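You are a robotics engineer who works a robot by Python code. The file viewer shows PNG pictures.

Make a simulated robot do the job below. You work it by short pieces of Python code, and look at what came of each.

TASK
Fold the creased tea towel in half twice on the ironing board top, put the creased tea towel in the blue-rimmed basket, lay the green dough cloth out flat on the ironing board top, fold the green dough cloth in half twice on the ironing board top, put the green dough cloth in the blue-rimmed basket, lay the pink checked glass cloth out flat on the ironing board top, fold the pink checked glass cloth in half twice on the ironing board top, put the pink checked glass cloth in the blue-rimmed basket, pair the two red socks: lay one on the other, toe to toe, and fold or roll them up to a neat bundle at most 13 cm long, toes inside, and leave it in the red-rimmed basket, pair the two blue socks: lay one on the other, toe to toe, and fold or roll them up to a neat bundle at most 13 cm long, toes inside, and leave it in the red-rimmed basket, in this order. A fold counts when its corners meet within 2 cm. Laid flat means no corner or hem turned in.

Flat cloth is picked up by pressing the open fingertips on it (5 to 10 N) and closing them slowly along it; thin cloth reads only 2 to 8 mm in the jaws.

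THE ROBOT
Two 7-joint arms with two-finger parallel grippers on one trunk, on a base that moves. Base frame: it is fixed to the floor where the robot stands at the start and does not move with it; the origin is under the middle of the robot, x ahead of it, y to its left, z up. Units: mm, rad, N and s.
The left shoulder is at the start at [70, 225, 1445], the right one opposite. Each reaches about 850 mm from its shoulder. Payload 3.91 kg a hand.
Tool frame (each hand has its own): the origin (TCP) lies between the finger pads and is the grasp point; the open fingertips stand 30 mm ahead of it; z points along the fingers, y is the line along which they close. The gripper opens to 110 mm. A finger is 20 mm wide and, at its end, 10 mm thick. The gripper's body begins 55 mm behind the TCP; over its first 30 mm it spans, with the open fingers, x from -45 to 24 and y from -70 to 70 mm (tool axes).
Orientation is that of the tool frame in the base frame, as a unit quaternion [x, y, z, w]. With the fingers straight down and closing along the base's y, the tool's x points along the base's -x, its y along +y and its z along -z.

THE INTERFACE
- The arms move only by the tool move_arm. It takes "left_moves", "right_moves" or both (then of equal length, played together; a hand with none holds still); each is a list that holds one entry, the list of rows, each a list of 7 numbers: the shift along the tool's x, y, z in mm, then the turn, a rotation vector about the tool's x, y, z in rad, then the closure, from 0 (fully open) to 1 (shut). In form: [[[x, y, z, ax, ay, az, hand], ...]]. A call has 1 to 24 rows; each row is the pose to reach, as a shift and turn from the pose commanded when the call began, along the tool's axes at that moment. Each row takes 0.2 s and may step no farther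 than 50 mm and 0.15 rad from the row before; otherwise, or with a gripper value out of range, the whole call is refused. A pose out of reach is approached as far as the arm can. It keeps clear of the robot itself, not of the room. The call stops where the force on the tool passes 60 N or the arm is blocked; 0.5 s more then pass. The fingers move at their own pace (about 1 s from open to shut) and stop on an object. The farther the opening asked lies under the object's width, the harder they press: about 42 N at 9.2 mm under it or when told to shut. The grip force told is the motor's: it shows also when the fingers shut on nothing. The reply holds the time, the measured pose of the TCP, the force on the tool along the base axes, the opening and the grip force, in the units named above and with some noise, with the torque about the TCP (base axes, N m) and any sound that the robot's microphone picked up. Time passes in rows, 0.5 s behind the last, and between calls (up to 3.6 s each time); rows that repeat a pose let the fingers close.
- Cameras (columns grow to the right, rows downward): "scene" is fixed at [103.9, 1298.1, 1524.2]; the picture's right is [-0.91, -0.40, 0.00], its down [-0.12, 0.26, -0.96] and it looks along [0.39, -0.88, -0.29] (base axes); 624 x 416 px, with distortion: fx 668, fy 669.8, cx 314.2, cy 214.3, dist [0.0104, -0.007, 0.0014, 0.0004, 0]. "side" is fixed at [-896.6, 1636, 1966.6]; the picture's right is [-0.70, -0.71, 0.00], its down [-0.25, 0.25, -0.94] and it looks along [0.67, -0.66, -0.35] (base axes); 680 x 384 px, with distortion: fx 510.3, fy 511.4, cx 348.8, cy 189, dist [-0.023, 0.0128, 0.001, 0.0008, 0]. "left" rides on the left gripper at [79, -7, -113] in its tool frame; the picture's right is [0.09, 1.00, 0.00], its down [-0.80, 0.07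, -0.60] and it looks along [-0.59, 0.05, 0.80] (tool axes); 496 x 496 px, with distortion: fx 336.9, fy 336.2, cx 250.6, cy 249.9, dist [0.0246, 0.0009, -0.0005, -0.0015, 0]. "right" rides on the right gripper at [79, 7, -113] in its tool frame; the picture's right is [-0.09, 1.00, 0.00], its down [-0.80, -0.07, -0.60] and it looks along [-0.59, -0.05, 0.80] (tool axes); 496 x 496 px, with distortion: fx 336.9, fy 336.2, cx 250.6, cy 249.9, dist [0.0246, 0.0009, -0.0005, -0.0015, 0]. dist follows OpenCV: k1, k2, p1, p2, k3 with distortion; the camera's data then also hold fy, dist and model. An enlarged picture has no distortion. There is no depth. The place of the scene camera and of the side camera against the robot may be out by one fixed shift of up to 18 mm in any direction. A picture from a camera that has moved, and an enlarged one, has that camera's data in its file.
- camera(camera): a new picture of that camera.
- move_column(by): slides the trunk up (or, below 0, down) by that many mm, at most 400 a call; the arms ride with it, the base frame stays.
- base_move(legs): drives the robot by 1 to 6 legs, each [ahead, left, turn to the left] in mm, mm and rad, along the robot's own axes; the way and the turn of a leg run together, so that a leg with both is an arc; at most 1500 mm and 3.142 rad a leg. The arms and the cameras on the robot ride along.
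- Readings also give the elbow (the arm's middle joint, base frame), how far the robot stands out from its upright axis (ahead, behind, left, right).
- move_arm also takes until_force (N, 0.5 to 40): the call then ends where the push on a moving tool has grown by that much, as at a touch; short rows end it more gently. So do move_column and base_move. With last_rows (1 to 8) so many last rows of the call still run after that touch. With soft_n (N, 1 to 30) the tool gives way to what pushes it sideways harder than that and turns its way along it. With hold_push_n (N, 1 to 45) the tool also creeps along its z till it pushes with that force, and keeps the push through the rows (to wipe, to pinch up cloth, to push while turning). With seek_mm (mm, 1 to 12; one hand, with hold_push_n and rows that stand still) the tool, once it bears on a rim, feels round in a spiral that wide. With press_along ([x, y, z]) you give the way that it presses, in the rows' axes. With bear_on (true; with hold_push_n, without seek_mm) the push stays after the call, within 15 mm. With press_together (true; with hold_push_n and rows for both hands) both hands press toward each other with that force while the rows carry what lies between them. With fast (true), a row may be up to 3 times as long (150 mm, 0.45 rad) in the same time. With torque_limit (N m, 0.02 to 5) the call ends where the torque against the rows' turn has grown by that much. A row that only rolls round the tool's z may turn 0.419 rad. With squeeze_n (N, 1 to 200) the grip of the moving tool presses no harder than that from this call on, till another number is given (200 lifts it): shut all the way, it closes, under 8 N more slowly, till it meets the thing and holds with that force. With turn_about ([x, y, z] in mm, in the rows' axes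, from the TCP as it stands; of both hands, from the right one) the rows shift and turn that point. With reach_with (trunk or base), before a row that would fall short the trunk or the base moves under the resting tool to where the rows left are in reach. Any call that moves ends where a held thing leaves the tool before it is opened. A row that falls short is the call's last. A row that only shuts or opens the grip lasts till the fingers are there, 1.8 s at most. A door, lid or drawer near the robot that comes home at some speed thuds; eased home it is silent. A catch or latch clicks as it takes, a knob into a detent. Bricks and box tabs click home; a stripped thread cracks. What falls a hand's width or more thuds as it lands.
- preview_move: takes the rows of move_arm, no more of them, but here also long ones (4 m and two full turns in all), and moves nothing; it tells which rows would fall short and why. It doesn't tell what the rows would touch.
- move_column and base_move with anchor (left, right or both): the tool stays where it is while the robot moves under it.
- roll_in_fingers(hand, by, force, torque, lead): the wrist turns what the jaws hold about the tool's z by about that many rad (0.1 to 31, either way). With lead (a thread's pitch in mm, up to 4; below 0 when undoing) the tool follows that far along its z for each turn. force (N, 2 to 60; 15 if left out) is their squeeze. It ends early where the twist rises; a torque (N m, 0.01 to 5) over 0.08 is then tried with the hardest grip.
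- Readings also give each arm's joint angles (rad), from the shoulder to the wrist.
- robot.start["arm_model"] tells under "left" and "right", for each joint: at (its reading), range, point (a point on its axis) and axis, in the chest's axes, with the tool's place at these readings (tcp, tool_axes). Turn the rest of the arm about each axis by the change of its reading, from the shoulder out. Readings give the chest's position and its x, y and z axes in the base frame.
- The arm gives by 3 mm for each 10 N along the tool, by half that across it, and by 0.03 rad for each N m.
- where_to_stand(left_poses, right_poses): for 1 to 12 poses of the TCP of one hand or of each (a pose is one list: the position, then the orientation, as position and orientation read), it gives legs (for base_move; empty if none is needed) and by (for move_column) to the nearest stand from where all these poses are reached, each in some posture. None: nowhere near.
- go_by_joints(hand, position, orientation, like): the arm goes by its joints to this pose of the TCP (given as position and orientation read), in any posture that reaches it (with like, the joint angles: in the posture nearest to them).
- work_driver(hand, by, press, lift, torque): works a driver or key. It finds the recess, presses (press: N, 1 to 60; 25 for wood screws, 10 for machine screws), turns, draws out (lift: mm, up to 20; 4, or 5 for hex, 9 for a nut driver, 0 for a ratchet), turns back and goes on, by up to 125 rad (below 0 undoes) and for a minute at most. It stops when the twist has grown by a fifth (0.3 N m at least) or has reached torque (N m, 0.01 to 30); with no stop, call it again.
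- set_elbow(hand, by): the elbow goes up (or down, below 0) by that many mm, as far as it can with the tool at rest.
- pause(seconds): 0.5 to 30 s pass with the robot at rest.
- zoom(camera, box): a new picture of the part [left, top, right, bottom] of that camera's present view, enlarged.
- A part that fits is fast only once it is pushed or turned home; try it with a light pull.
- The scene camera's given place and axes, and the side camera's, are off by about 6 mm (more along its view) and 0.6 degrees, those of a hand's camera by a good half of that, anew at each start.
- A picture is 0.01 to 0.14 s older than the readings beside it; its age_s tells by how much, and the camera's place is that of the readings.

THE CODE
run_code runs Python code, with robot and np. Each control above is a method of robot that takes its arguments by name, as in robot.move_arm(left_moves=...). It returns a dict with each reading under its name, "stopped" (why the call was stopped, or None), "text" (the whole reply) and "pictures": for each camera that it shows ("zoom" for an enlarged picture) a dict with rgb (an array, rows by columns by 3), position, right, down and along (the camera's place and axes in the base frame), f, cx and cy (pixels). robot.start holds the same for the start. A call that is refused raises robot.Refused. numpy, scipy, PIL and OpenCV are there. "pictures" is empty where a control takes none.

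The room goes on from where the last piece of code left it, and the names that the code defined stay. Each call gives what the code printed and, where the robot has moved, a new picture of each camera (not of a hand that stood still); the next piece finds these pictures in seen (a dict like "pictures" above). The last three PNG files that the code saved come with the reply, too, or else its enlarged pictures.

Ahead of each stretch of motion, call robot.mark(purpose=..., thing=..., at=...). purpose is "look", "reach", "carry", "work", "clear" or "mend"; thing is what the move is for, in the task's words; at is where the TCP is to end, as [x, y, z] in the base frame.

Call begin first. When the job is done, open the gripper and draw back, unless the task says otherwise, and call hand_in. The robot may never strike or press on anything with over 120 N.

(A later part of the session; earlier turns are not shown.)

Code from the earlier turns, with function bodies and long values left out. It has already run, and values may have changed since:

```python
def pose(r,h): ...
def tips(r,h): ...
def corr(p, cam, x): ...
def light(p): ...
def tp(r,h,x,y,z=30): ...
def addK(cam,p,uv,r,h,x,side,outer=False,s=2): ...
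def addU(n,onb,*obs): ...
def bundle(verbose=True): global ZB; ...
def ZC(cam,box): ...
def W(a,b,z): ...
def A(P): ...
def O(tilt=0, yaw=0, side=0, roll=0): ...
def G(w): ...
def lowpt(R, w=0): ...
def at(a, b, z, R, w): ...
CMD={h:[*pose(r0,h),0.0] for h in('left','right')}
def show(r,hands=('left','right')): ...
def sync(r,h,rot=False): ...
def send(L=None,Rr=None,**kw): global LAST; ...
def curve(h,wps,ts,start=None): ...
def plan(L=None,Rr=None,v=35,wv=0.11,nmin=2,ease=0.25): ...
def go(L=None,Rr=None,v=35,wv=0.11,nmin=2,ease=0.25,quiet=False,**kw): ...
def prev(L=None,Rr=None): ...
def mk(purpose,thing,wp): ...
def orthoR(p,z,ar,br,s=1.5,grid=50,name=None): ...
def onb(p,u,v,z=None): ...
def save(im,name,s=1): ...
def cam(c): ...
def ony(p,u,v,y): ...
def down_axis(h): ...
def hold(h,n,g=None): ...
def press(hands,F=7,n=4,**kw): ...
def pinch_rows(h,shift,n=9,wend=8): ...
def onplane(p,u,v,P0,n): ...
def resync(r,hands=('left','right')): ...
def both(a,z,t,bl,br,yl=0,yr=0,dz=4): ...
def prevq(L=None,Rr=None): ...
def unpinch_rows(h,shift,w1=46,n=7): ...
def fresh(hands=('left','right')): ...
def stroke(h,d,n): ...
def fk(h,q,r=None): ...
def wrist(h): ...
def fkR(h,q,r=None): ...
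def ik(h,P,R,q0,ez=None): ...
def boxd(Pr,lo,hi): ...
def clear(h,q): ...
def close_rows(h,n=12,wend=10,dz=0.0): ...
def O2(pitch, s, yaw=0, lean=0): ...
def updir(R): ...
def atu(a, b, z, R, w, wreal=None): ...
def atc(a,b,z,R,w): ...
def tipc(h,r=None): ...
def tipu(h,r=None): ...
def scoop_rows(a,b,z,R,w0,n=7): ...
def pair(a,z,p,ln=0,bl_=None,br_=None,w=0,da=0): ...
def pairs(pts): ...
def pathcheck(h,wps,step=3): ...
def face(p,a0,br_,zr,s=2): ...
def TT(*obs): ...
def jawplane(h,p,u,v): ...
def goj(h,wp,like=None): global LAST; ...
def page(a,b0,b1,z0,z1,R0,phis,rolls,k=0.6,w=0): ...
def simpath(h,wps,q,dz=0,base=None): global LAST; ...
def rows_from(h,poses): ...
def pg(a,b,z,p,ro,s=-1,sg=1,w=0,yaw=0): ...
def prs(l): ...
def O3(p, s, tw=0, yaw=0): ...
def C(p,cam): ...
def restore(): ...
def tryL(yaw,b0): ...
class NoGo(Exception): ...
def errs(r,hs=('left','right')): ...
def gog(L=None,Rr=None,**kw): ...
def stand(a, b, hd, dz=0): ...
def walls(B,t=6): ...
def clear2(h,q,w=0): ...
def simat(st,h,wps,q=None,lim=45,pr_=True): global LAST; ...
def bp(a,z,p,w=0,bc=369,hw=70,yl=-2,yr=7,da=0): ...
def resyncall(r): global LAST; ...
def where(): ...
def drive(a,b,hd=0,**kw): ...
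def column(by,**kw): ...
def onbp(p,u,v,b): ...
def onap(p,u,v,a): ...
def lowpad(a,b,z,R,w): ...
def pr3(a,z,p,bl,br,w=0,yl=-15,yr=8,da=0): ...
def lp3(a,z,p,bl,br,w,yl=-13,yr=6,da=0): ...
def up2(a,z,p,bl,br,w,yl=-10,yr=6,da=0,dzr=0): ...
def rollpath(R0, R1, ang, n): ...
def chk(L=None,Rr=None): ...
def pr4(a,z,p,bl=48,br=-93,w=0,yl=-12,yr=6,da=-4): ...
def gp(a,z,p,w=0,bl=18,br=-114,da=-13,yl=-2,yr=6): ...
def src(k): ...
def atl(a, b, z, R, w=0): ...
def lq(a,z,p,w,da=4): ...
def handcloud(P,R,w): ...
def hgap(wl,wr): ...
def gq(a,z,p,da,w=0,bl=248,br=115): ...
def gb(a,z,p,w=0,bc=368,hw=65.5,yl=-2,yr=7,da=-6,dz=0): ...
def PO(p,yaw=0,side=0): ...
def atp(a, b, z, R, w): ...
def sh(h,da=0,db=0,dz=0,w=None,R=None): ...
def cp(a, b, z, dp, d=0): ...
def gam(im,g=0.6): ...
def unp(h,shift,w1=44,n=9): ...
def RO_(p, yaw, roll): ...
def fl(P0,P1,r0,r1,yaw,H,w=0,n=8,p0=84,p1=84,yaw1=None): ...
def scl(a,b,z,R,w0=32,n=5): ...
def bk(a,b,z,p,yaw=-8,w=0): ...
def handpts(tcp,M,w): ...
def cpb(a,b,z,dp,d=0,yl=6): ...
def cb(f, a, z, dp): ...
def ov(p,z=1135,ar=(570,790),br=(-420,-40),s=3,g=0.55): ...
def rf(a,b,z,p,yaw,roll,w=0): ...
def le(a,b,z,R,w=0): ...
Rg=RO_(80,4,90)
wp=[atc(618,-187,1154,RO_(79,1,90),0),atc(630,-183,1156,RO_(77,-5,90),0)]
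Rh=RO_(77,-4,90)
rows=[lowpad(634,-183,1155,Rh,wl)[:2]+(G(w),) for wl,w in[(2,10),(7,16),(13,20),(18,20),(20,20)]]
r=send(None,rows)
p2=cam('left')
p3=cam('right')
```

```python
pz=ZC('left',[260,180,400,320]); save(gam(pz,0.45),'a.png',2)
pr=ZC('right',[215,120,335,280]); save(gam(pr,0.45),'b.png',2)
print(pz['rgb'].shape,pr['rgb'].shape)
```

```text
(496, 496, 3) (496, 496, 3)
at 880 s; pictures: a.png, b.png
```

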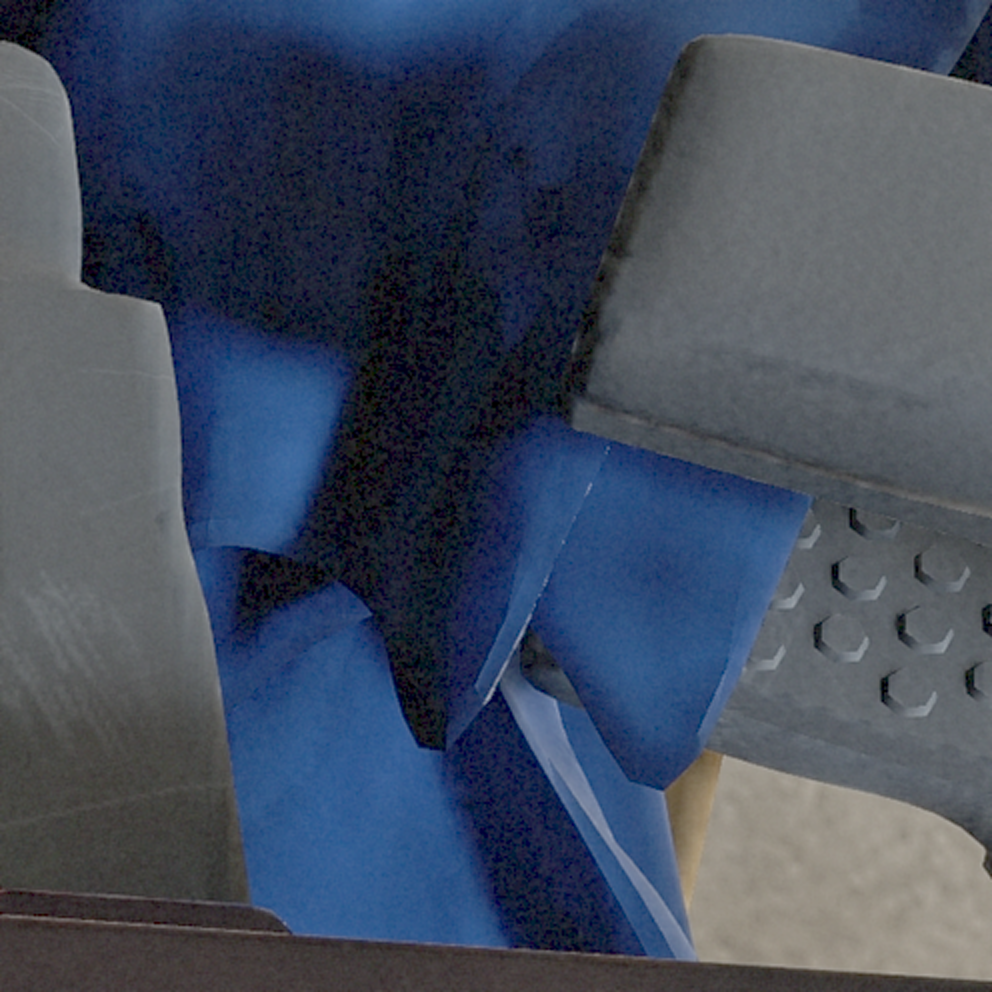

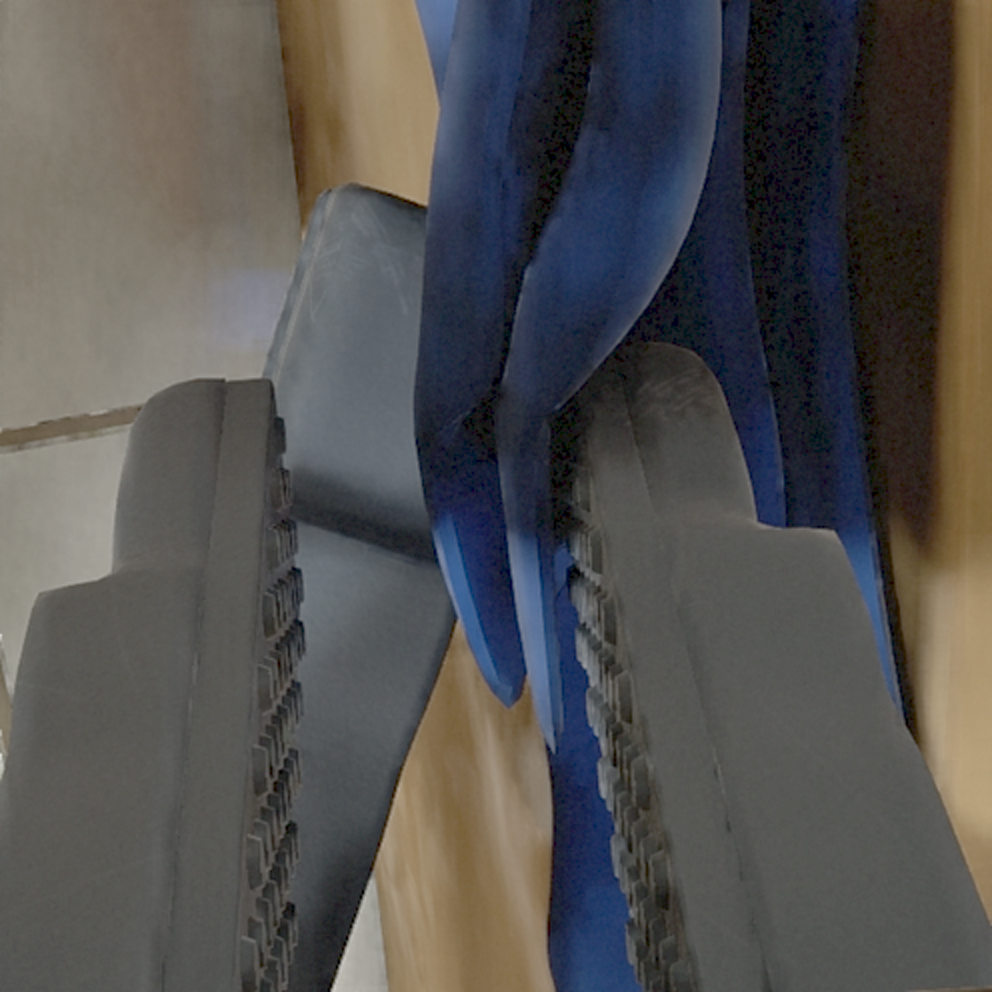

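```python
r=send(None,scl(635,-183,1155,Rh,w0=20,n=3)); show(r,['right'])
Lq=[sh('left',5,2,10),atp(678,-160,1178,PO(62,-70),0),atp(668,-100,1198,PO(61,-58),20),atp(652,-40,1207,PO(60,-46),36)]
simat(None,'left',Lq)
mk('clear','blue socks',Lq[-1])
r=gog(Lq,None,v=26)
p2=cam('left'); save(gam(p2,0.55),'a.png',2)
pz=ZC('left',[340,100,496,256]); save(gam(pz,0.5),'b.png',2)
```

```text
right tip [ 634.1 -184.1 1152.6] err [-1.4 -1.1 -4.4] 0.003 w 2.6 gf 41.8 F [-1.4 -0.9 -0.2] elb [ 190. -417. 1192.] q [ 0.36  0.5  -1.05  1.81  0.94 -0.69 -1.24]
t 881.1 stopped None chest z 1443.2 []
   l 0.0 [0.94, 0.05, -0.57, 0.84, -1.03, -0.15, -2.78] el [340.0, 163.0, 1279.0] wr [626.0, -3.0, 1262.0] {'shelf': 18}
   l 0.0 [0.88, 0.12, -0.52, 1.03, -1.07, -0.22, -2.66] el [331.0, 184.0, 1267.0] wr [613.0, 18.0, 1290.0] {}
   l 0.0 [0.71, 0.24, -0.42, 1.4, -1.03, -0.41, -2.46] el [294.0, 224.0, 1233.0] wr [569.0, 59.0, 1314.0] {'cup': 33}
   l 0.0 [0.56, 0.34, -0.33, 1.67, -1.0, -0.57, -2.3] el [256.0, 255.0, 1212.0] wr [523.0, 93.0, 1326.0] {'cup': 30}
left tip [ 651.9  -40.2 1206.7] err [-0.2 -0.2 -0.4] 0.002 w 35.4 gf 0.1 F [-0.1 -0.2  2.5] elb [ 253.  257. 1212.] q [ 0.55  0.35 -0.34  1.69 -0.99 -0.57 -2.3 ]
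t 883.9 stopped None chest z 1443.6 []
at 885 s; pictures: scene, right, left, side, a.png, b.png
```

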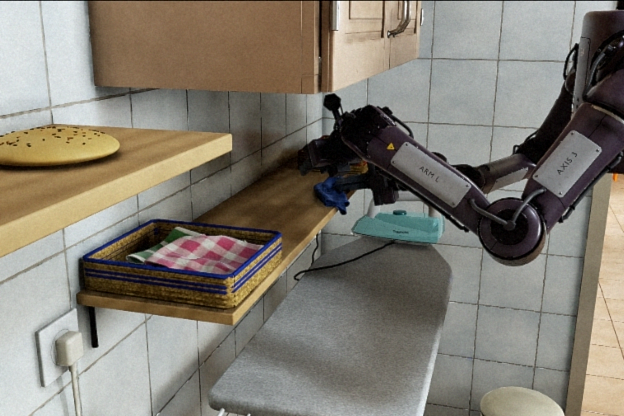

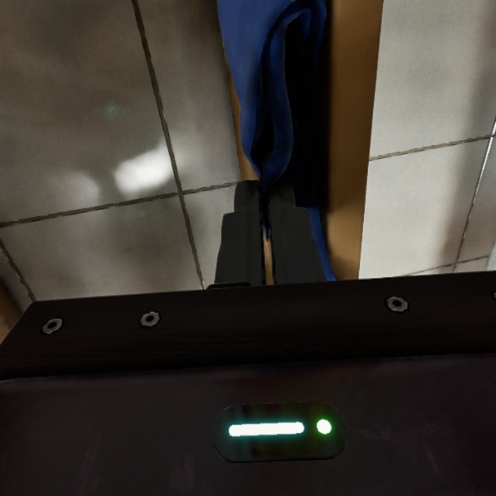

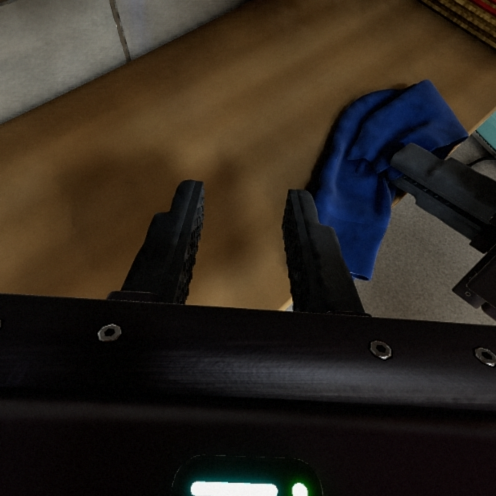

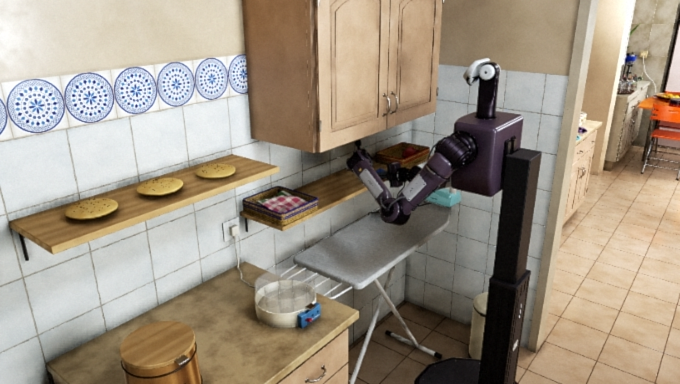

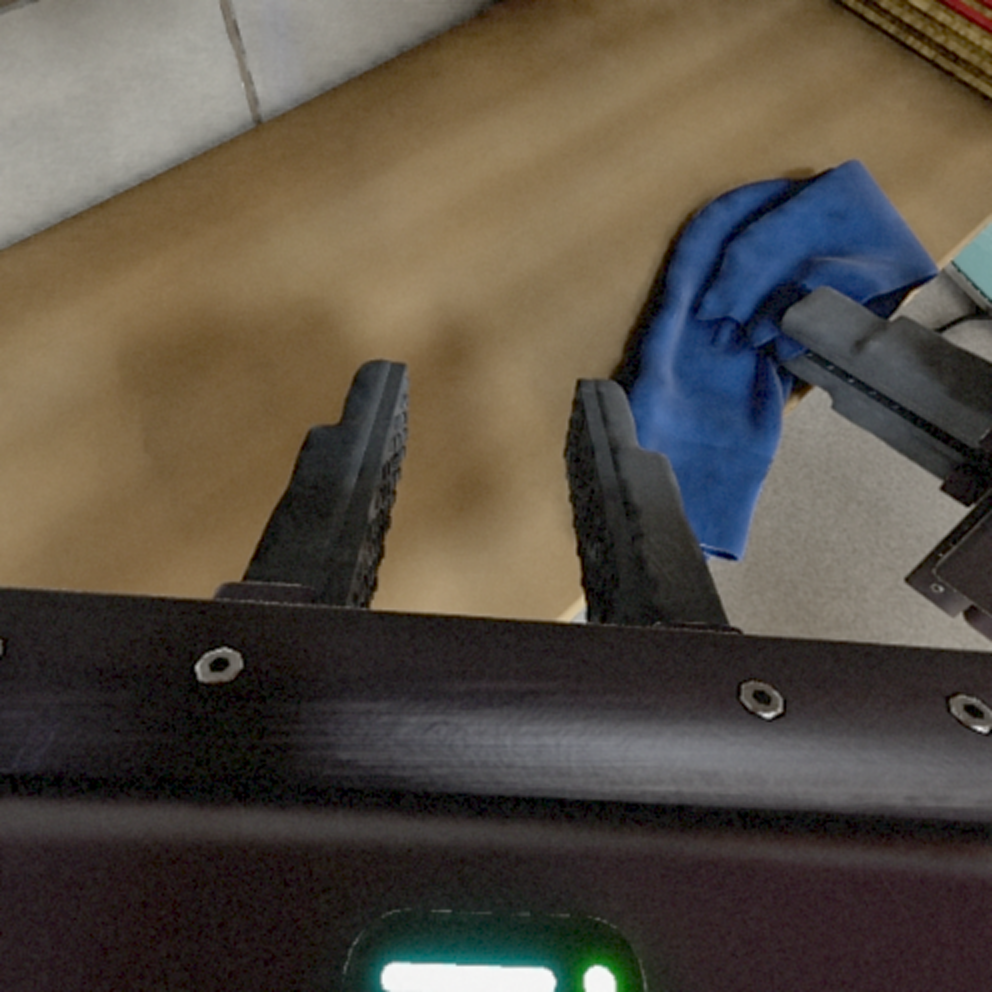

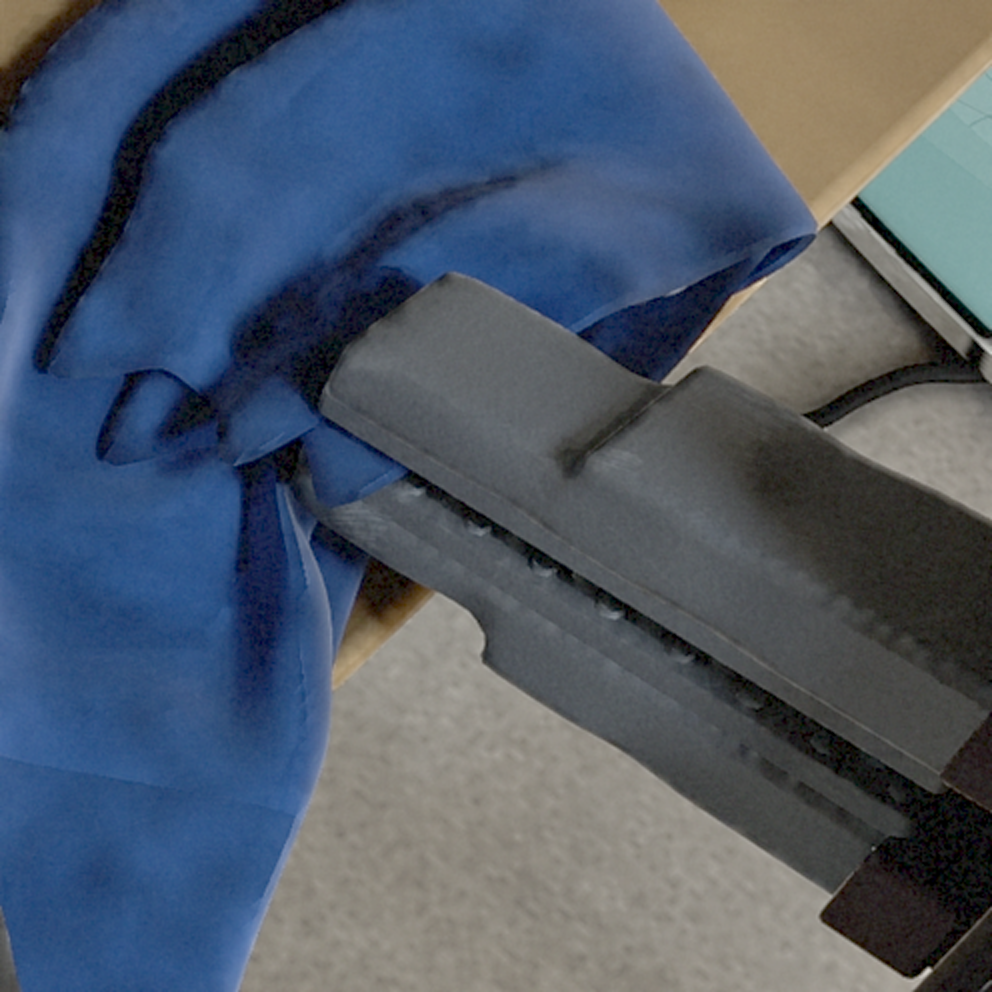

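```python
wp=[rf(639,-182,1165,69,-4,90),rf(645,-181,1165,56,-4,90),rf(641,-180,1157,42,-4,90)]
print([hgap(CMD['left'],w) for w in wp])
mk('mend','blue socks',wp[-1])
r=gog(None,wp,v=10,wv=0.09,quiet=True)
Rr0=RO_(42,-4,90)
rows=[lowpad(640,-180,1156,Rr0,wl)[:2]+(G(w),) for wl,w in[(3,10),(8,15),(13,20),(18,24),(22,24),(24,24)]]
wp=[lowpad(630,-180,1154.5,RO_(40,-4,90),24),lowpad(614,-180,1155,RO_(40,-4,90),24),lowpad(592,-176,1156,RO_(50,-2,90),34)]
mk('clear','blue socks',wp[-1])
r=send(None,rows)
r=gog(None,wp,v=12)
p2=cam('left'); p3=cam('right')
pz=ZC('left',[300,70,496,290]); save(gam(pz,0.5),'a.png',2)
save(ov(p2,1143,(570,740),(-330,-50),4),'b.png',1)
p1=ZC('scene',[296,160,378,214]); save(gam(p1,0.7),'c.png',1)
```

```text
[84, 80, 74]
right tip [ 602.4 -178.2 1165.8] err [-0.5 -1.7 -3.3] 0.004 w 34.3 gf 0.1 F [-0.9 -0.8 -2.3] elb [ 188. -402. 1184.] q [ 0.32  0.43 -0.72  2.02  0.43 -1.33 -1.16]
t 890.9 stopped None chest z 1443.6 []
at 891 s; pictures: scene, right, side, a.png, b.png, c.png
```

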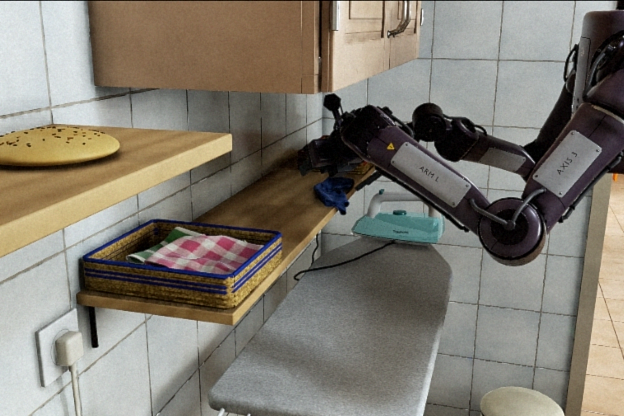

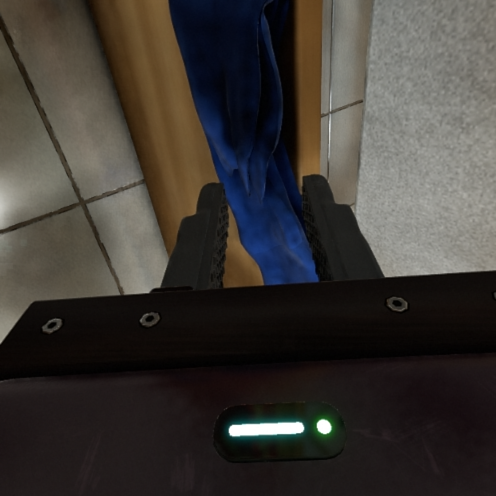

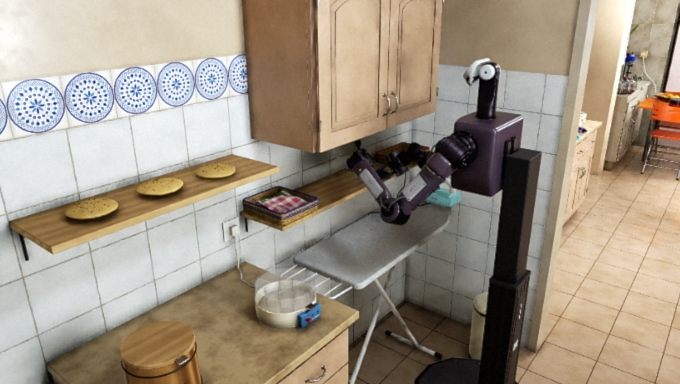

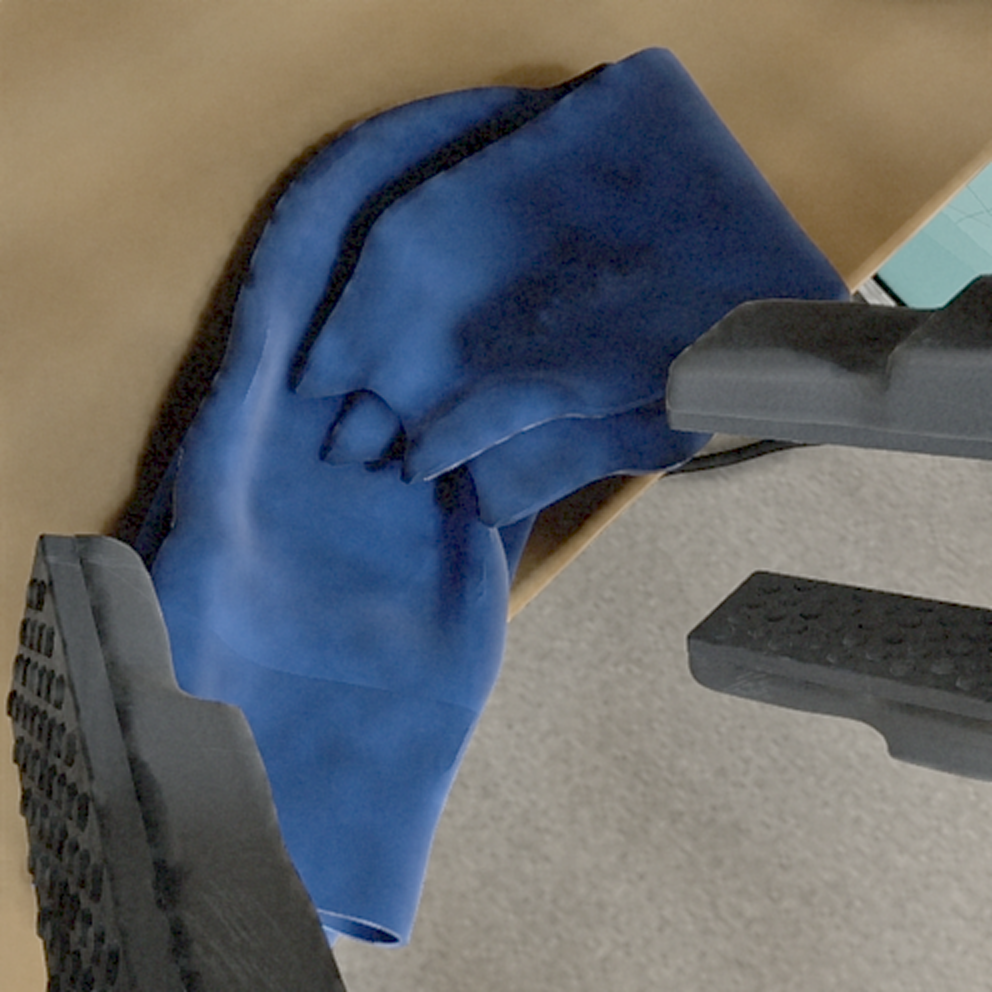

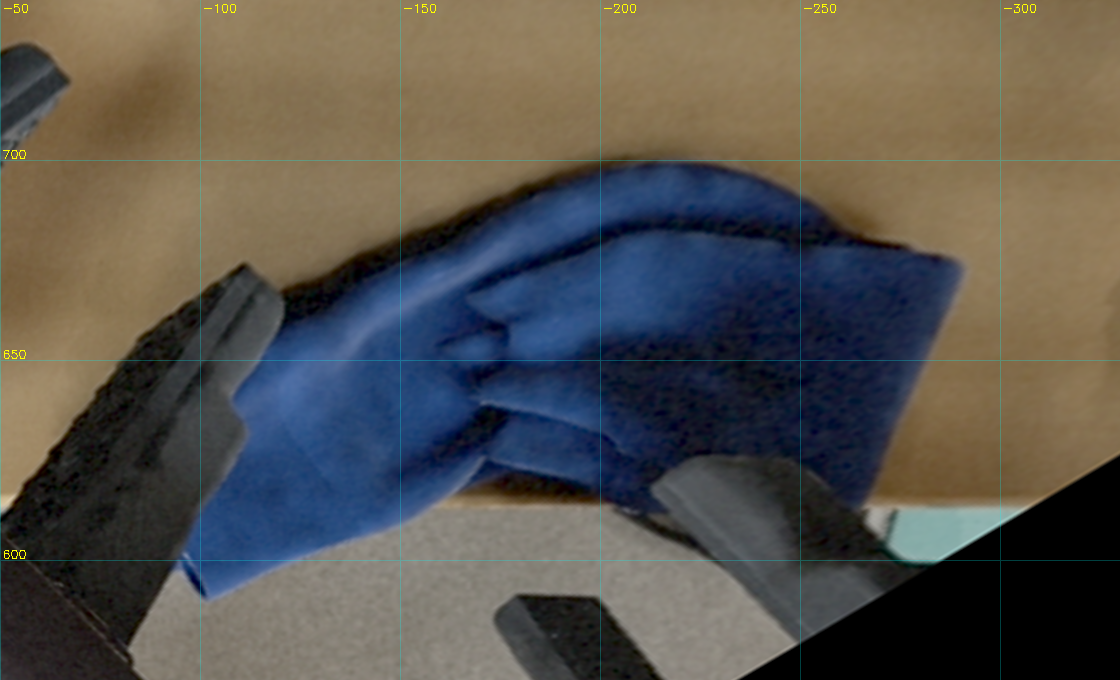

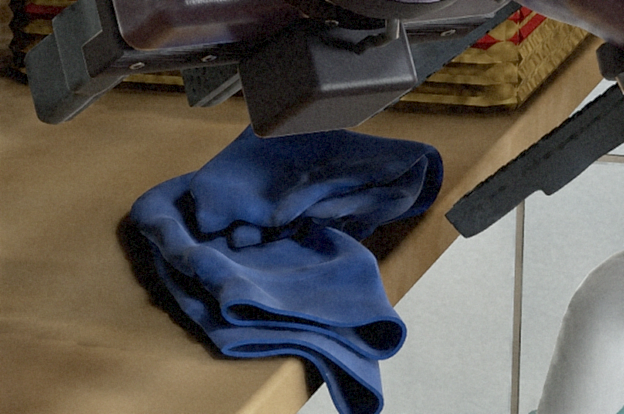

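```python
Rc=RO_(84,13,90)
wp=[lowpad(574,-155,1135,RO_(66,5,90),52),lowpad(572,-125,1102,RO_(81,11,90),68),lowpad(585,-117,1094,Rc,70)]
simat(None,'right',wp); print([hgap(CMD['left'],w) for w in wp])
mk('reach','blue socks',wp[-1])
r=gog(None,wp,v=24,wv=0.11)
p3=cam('right'); save(gam(p3,0.6),'b.png',2)
p1=ZC('scene',[306,172,388,226]); save(gam(p1,0.7),'a.png',1)
```

```text
r 0.0 [0.24, 0.54, -0.91, 2.04, 0.67, -0.9, -1.25] el [160.0, -430.0, 1189.0] wr [384.0, -172.0, 1248.0] {'shelf': 36}
   r 0.0 [0.18, 0.54, -1.03, 1.9, 0.76, -0.43, -1.22] el [145.0, -430.0, 1184.0] wr [364.0, -165.0, 1170.0] {'shelf': 39}
   r 0.0 [0.2, 0.53, -1.04, 1.82, 0.72, -0.34, -1.17] el [151.0, -426.0, 1184.0] wr [375.0, -165.0, 1152.0] {'shelf': 32}
[76, 78, 70]
right tip [ 587.5 -117.9 1124.9] err [-1.  -1.8 -3.9] 0.004 w 69.7 gf 0.0 F [-1.7 -2.9 -1.1] elb [ 168. -440. 1196.] q [ 0.29  0.58 -1.17  1.82  0.8  -0.36 -1.11]
t 892.9 stopped None chest z 1443.6 []
at 893 s; pictures: scene, right, side, b.png, a.png
```

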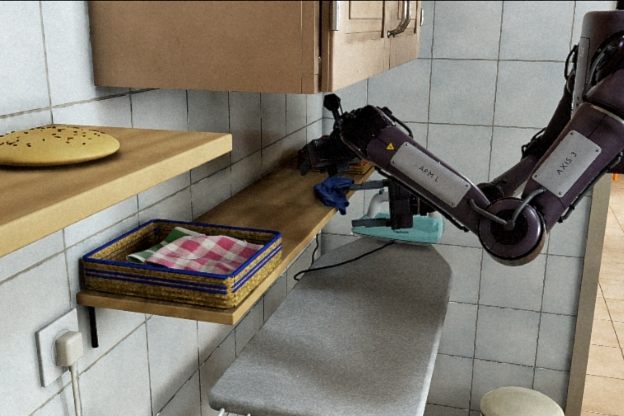

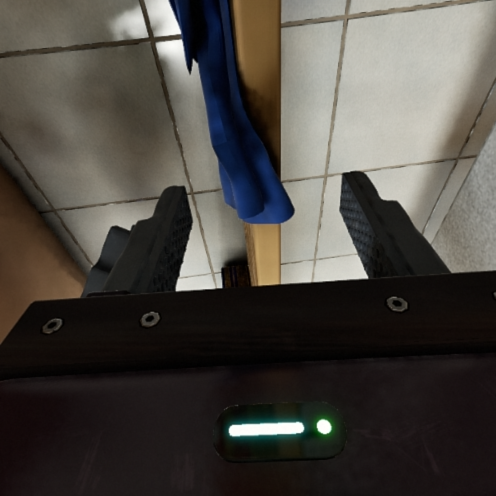

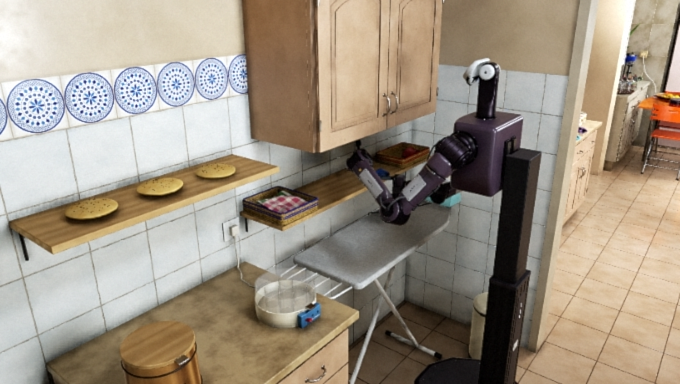

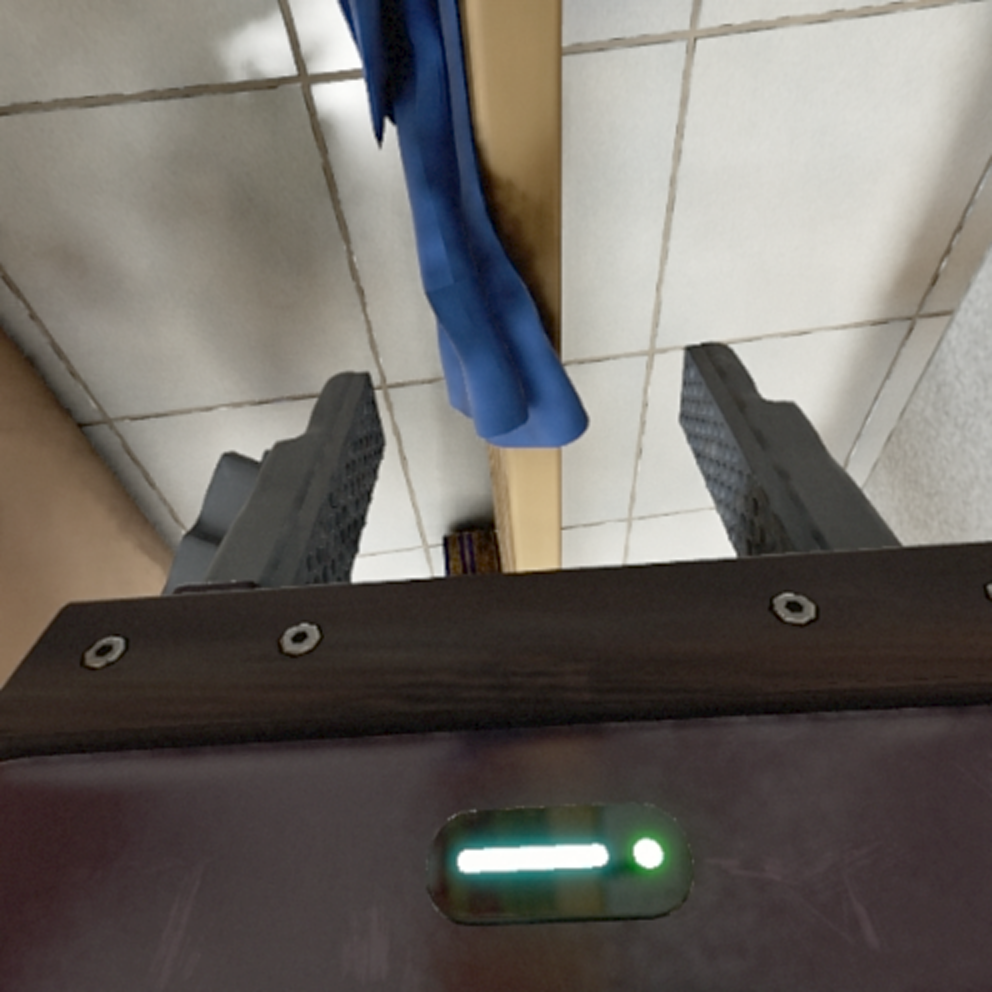

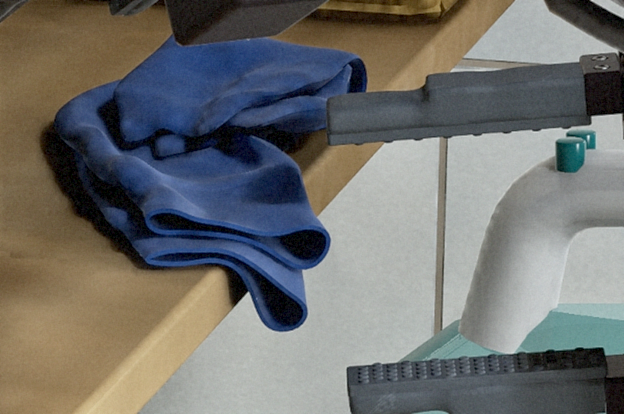

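```python
print('lower',TT((p3,585/2,425/2),(p1,292,328)))
print('upper',TT((p3,515/2,428/2),(p1,328,250)))
print('lower edge mid',onap(p3,545/2,345/2,602),onap(p3,510/2,270/2,606))
```

```text
lower (array([ 597. ,  -98.3, 1109.3]), [0.2, 0.2])
upper (array([ 589. , -108.6, 1129.6]), [0.6, 0.6])
lower edge mid [ 602.  -122.6 1119.1] [ 606.  -141.6 1126.2]
at 893 s; pictures: none, as the robot has not moved
```

```python
wp=[lowpad(601,-116,1095,Rc,70),lowpad(612,-116,1101,Rc,66),lowpad(610,-116,1110,Rc,58),lowpad(607.5,-116,1118,Rc,50),lowpad(607.5,-116,1136,Rc,34)]
mk('reach','blue socks',wp[-1])
r=gog(None,wp,v=9,quiet=True)
r=send(None,scl(607.5,-116,1136,Rc,w0=34)); show(r,['right'])
p3=cam('right'); save(gam(p3,0.6),'b.png',2)
p1=ZC('scene',[306,172,388,226]); save(gam(p1,0.7),'a.png',1)
```

```text
right tip [ 606.7 -117.6 1134.4] err [-1.  -1.7 -3.5] 0.004 w 3.3 gf 42.3 F [-1.4 -0.9 -1.4] elb [ 177. -436. 1198.] q [ 0.32  0.57 -1.13  1.8   0.75 -0.39 -1.08]
t 896.8 stopped None chest z 1443.6 []
at 897 s; pictures: scene, right, side, b.png, a.png
```

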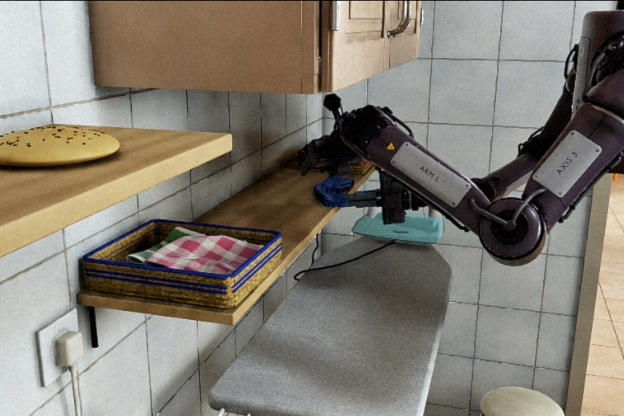

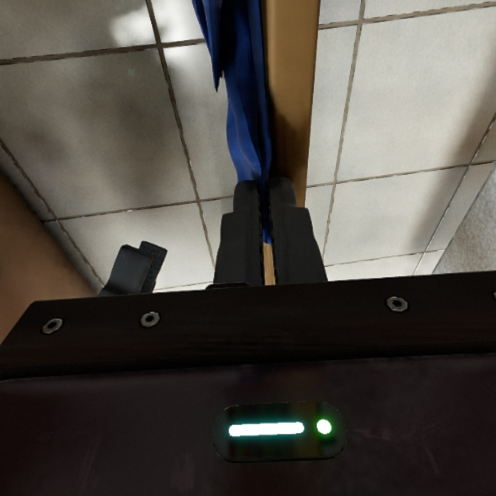

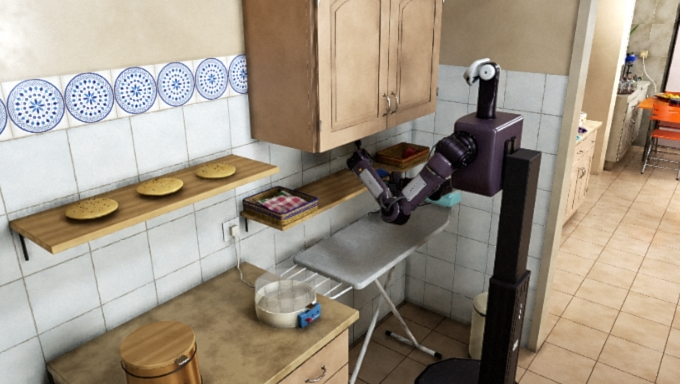

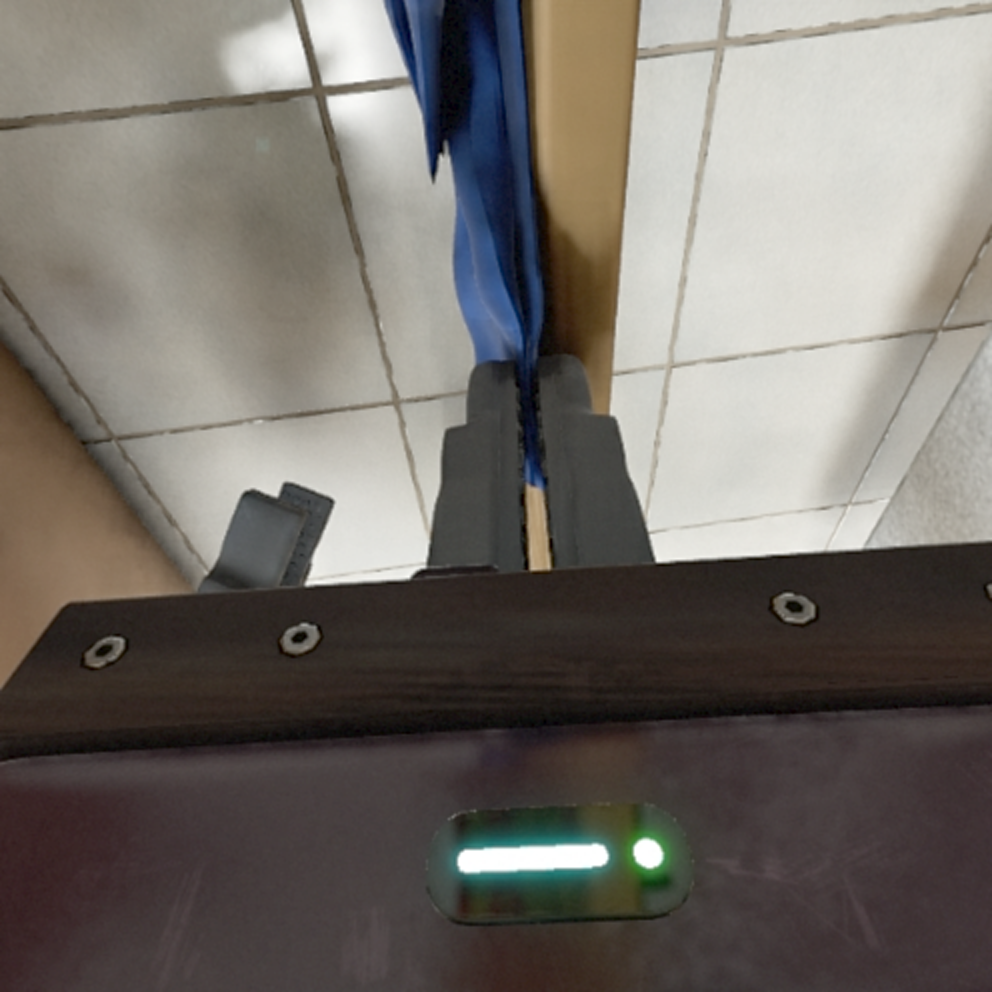

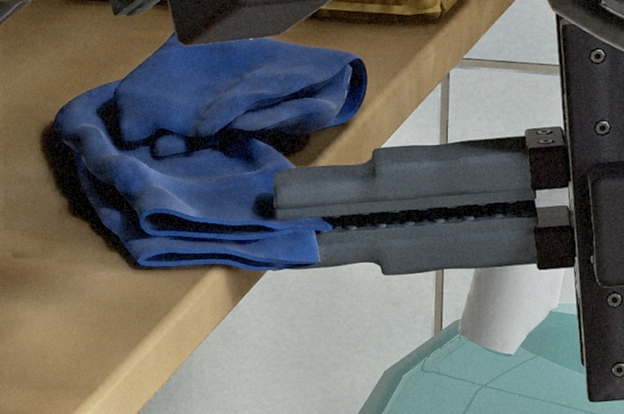

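```python
F2=[rf(607,-119,1157,84,13,104),rf(611,-130,1177,84,13,128),rf(619,-150,1194,84,13,155),rf(629,-177,1203,84,13,182),rf(638,-203,1204,83,12,210),rf(646,-227,1199,78,12,240),rf(651,-241,1191,72,11,261),rf(645,-245,1181,60,8,266),rf(636,-246,1171,46,6,266)]
simat(None,'right',F2); print([hgap(CMD['left'],w) for w in F2]); print(prevq(None,F2))
print([j['range'] for j in robot.start['arm_model']['right']['joints']] if 'joints' in robot.start['arm_model']['right'] else robot.start['arm_model']['right'])
```

```text
r 0.0 [0.3, 0.56, -1.06, 1.85, 0.7, -0.43, -0.88] el [173.0, -435.0, 1195.0] wr [394.0, -168.0, 1180.0] {'shelf': 13}
   r 0.0 [0.24, 0.56, -0.93, 1.91, 0.61, -0.44, -0.5] el [160.0, -435.0, 1191.0] wr [398.0, -179.0, 1200.0] {'shelf': 31}
   r 0.0 [0.16, 0.55, -0.77, 1.95, 0.48, -0.45, -0.04] el [143.0, -434.0, 1186.0] wr [406.0, -199.0, 1217.0] {}
   r 0.0 [0.09, 0.53, -0.59, 1.97, 0.33, -0.43, 0.44] el [126.0, -431.0, 1181.0] wr [416.0, -226.0, 1226.0] {}
   r 0.0 [0.02, 0.45, -0.42, 1.97, 0.18, -0.43, 0.9] el [111.0, -413.0, 1171.0] wr [424.0, -248.0, 1231.0] {}
   r 0.0 [-0.01, 0.34, -0.22, 1.97, -0.05, -0.52, 1.4] el [104.0, -385.0, 1159.0] wr [436.0, -272.0, 1245.0] {}
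   r 0.0 [0.01, 0.21, -0.09, 1.96, -0.2, -0.66, 1.71] el [110.0, -350.0, 1150.0] wr [446.0, -281.0, 1259.0] {}
   r 0.0 [0.09, 0.13, -0.07, 1.97, -0.25, -0.97, 1.79] el [132.0, -328.0, 1149.0] wr [456.0, -272.0, 1291.0] {'shelf': 40}
   r 0.0 [0.2, 0.02, -0.02, 1.93, -0.32, -1.31, 1.76] el [166.0, -295.0, 1154.0] wr [479.0, -263.0, 1324.0] {'shelf': 31}
[69, 69, 67, 87, 114, 140, 141, 124, 110]
ok
{'at': [-0.09093, -0.04712, -0.10647, 1.83818, -0.3091, -1.75947, 0.40509], 'range': [[-1.15192, 2.96706], [-0.40143, 2.56563], [-2.56563, 2.56563], [0.03491, 2.51327], [-1.46608, 1.46608], [-2.00713, 2.00713], [-3.00197, 3.00197]], 'point': [[65.4, -155.4, 0.4], [65.4, -225.4, 0.3], [57.5, -221.2, -89.2], [59.0, -209.1, -299.8], [341.5, -182.0, -267.1], [409.1, -152.9, -252.7], [409.4, -152.9, -307.7]], 'axis': [[0.0, -1.0, -0.0003], [-0.9962, 0.0, 0.0876], [-0.0875, 0.0475, -0.995], [0.1017, -0.9932, -0.0563], [0.1775, 0.0738, -0.9814], [0.3946, -0.9189, 0.0022], [0.0053, -0.0002, -1.0]], 'slides': [False, False, False, False, False, False, False], 'tcp': [410.1, -153.0, -442.7], 'tool_axes': [[-1.0, -0.0005, -0.0053], [-0.0005, 1.0, -0.0002], [0.0053, -0.0002, -1.0]]}
at 897 s; pictures: scene, side
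```

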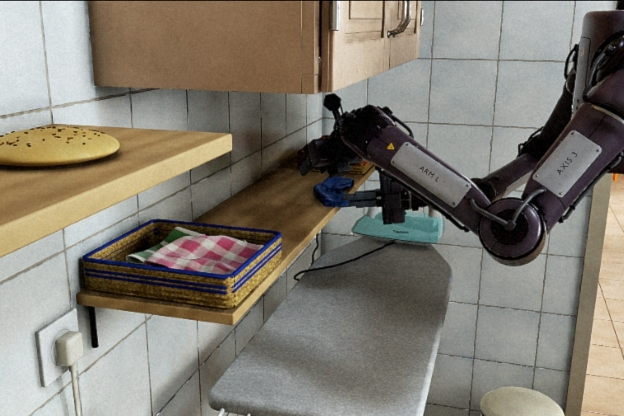

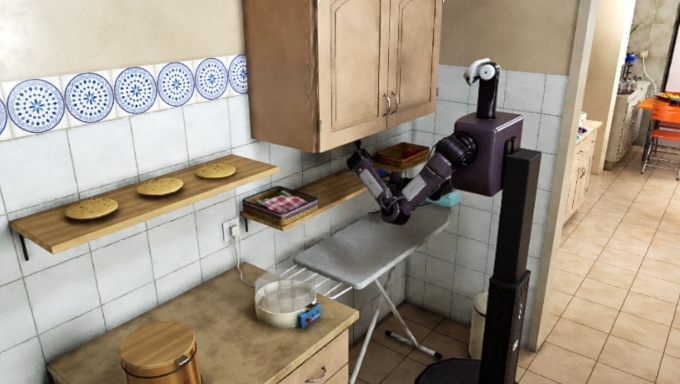

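```python
F2=[rf(607,-119,1157,84,13,104),rf(611,-130,1177,84,13,128),rf(619,-150,1192,84,13,155),rf(628,-176,1199,84,13,182),rf(637,-202,1199,83,12,210),rf(644,-225,1194,78,12,240),rf(649,-239,1187,72,11,262),rf(644,-244,1179,60,10,270),rf(637,-245,1171,47,9,270)]
mk('work','blue socks',F2[-1])
r=gog(None,F2,v=20,wv=0.11)
p2=cam('left'); p3=cam('right')
pz=ZC('left',[300,50,496,246]); save(gam(pz,0.5),'a.png',2)
save(gam(p3,0.55),'b.png',2)
p1=ZC('scene',[296,160,378,214]); save(gam(p1,0.7),'c.png',1)
```

```text
right tip [ 635.9 -245.8 1167.2] err [-1.1 -0.7 -3.8] 0.004 w 3.3 gf 41.8 F [-0.9 -1.9 -1.7] elb [ 165. -304. 1154.] q [ 0.2   0.04  0.04  1.93 -0.61 -1.26  2.04]
t 905.2 stopped None chest z 1443.5 []
at 905 s; pictures: scene, right, side, a.png, b.png, c.png
```

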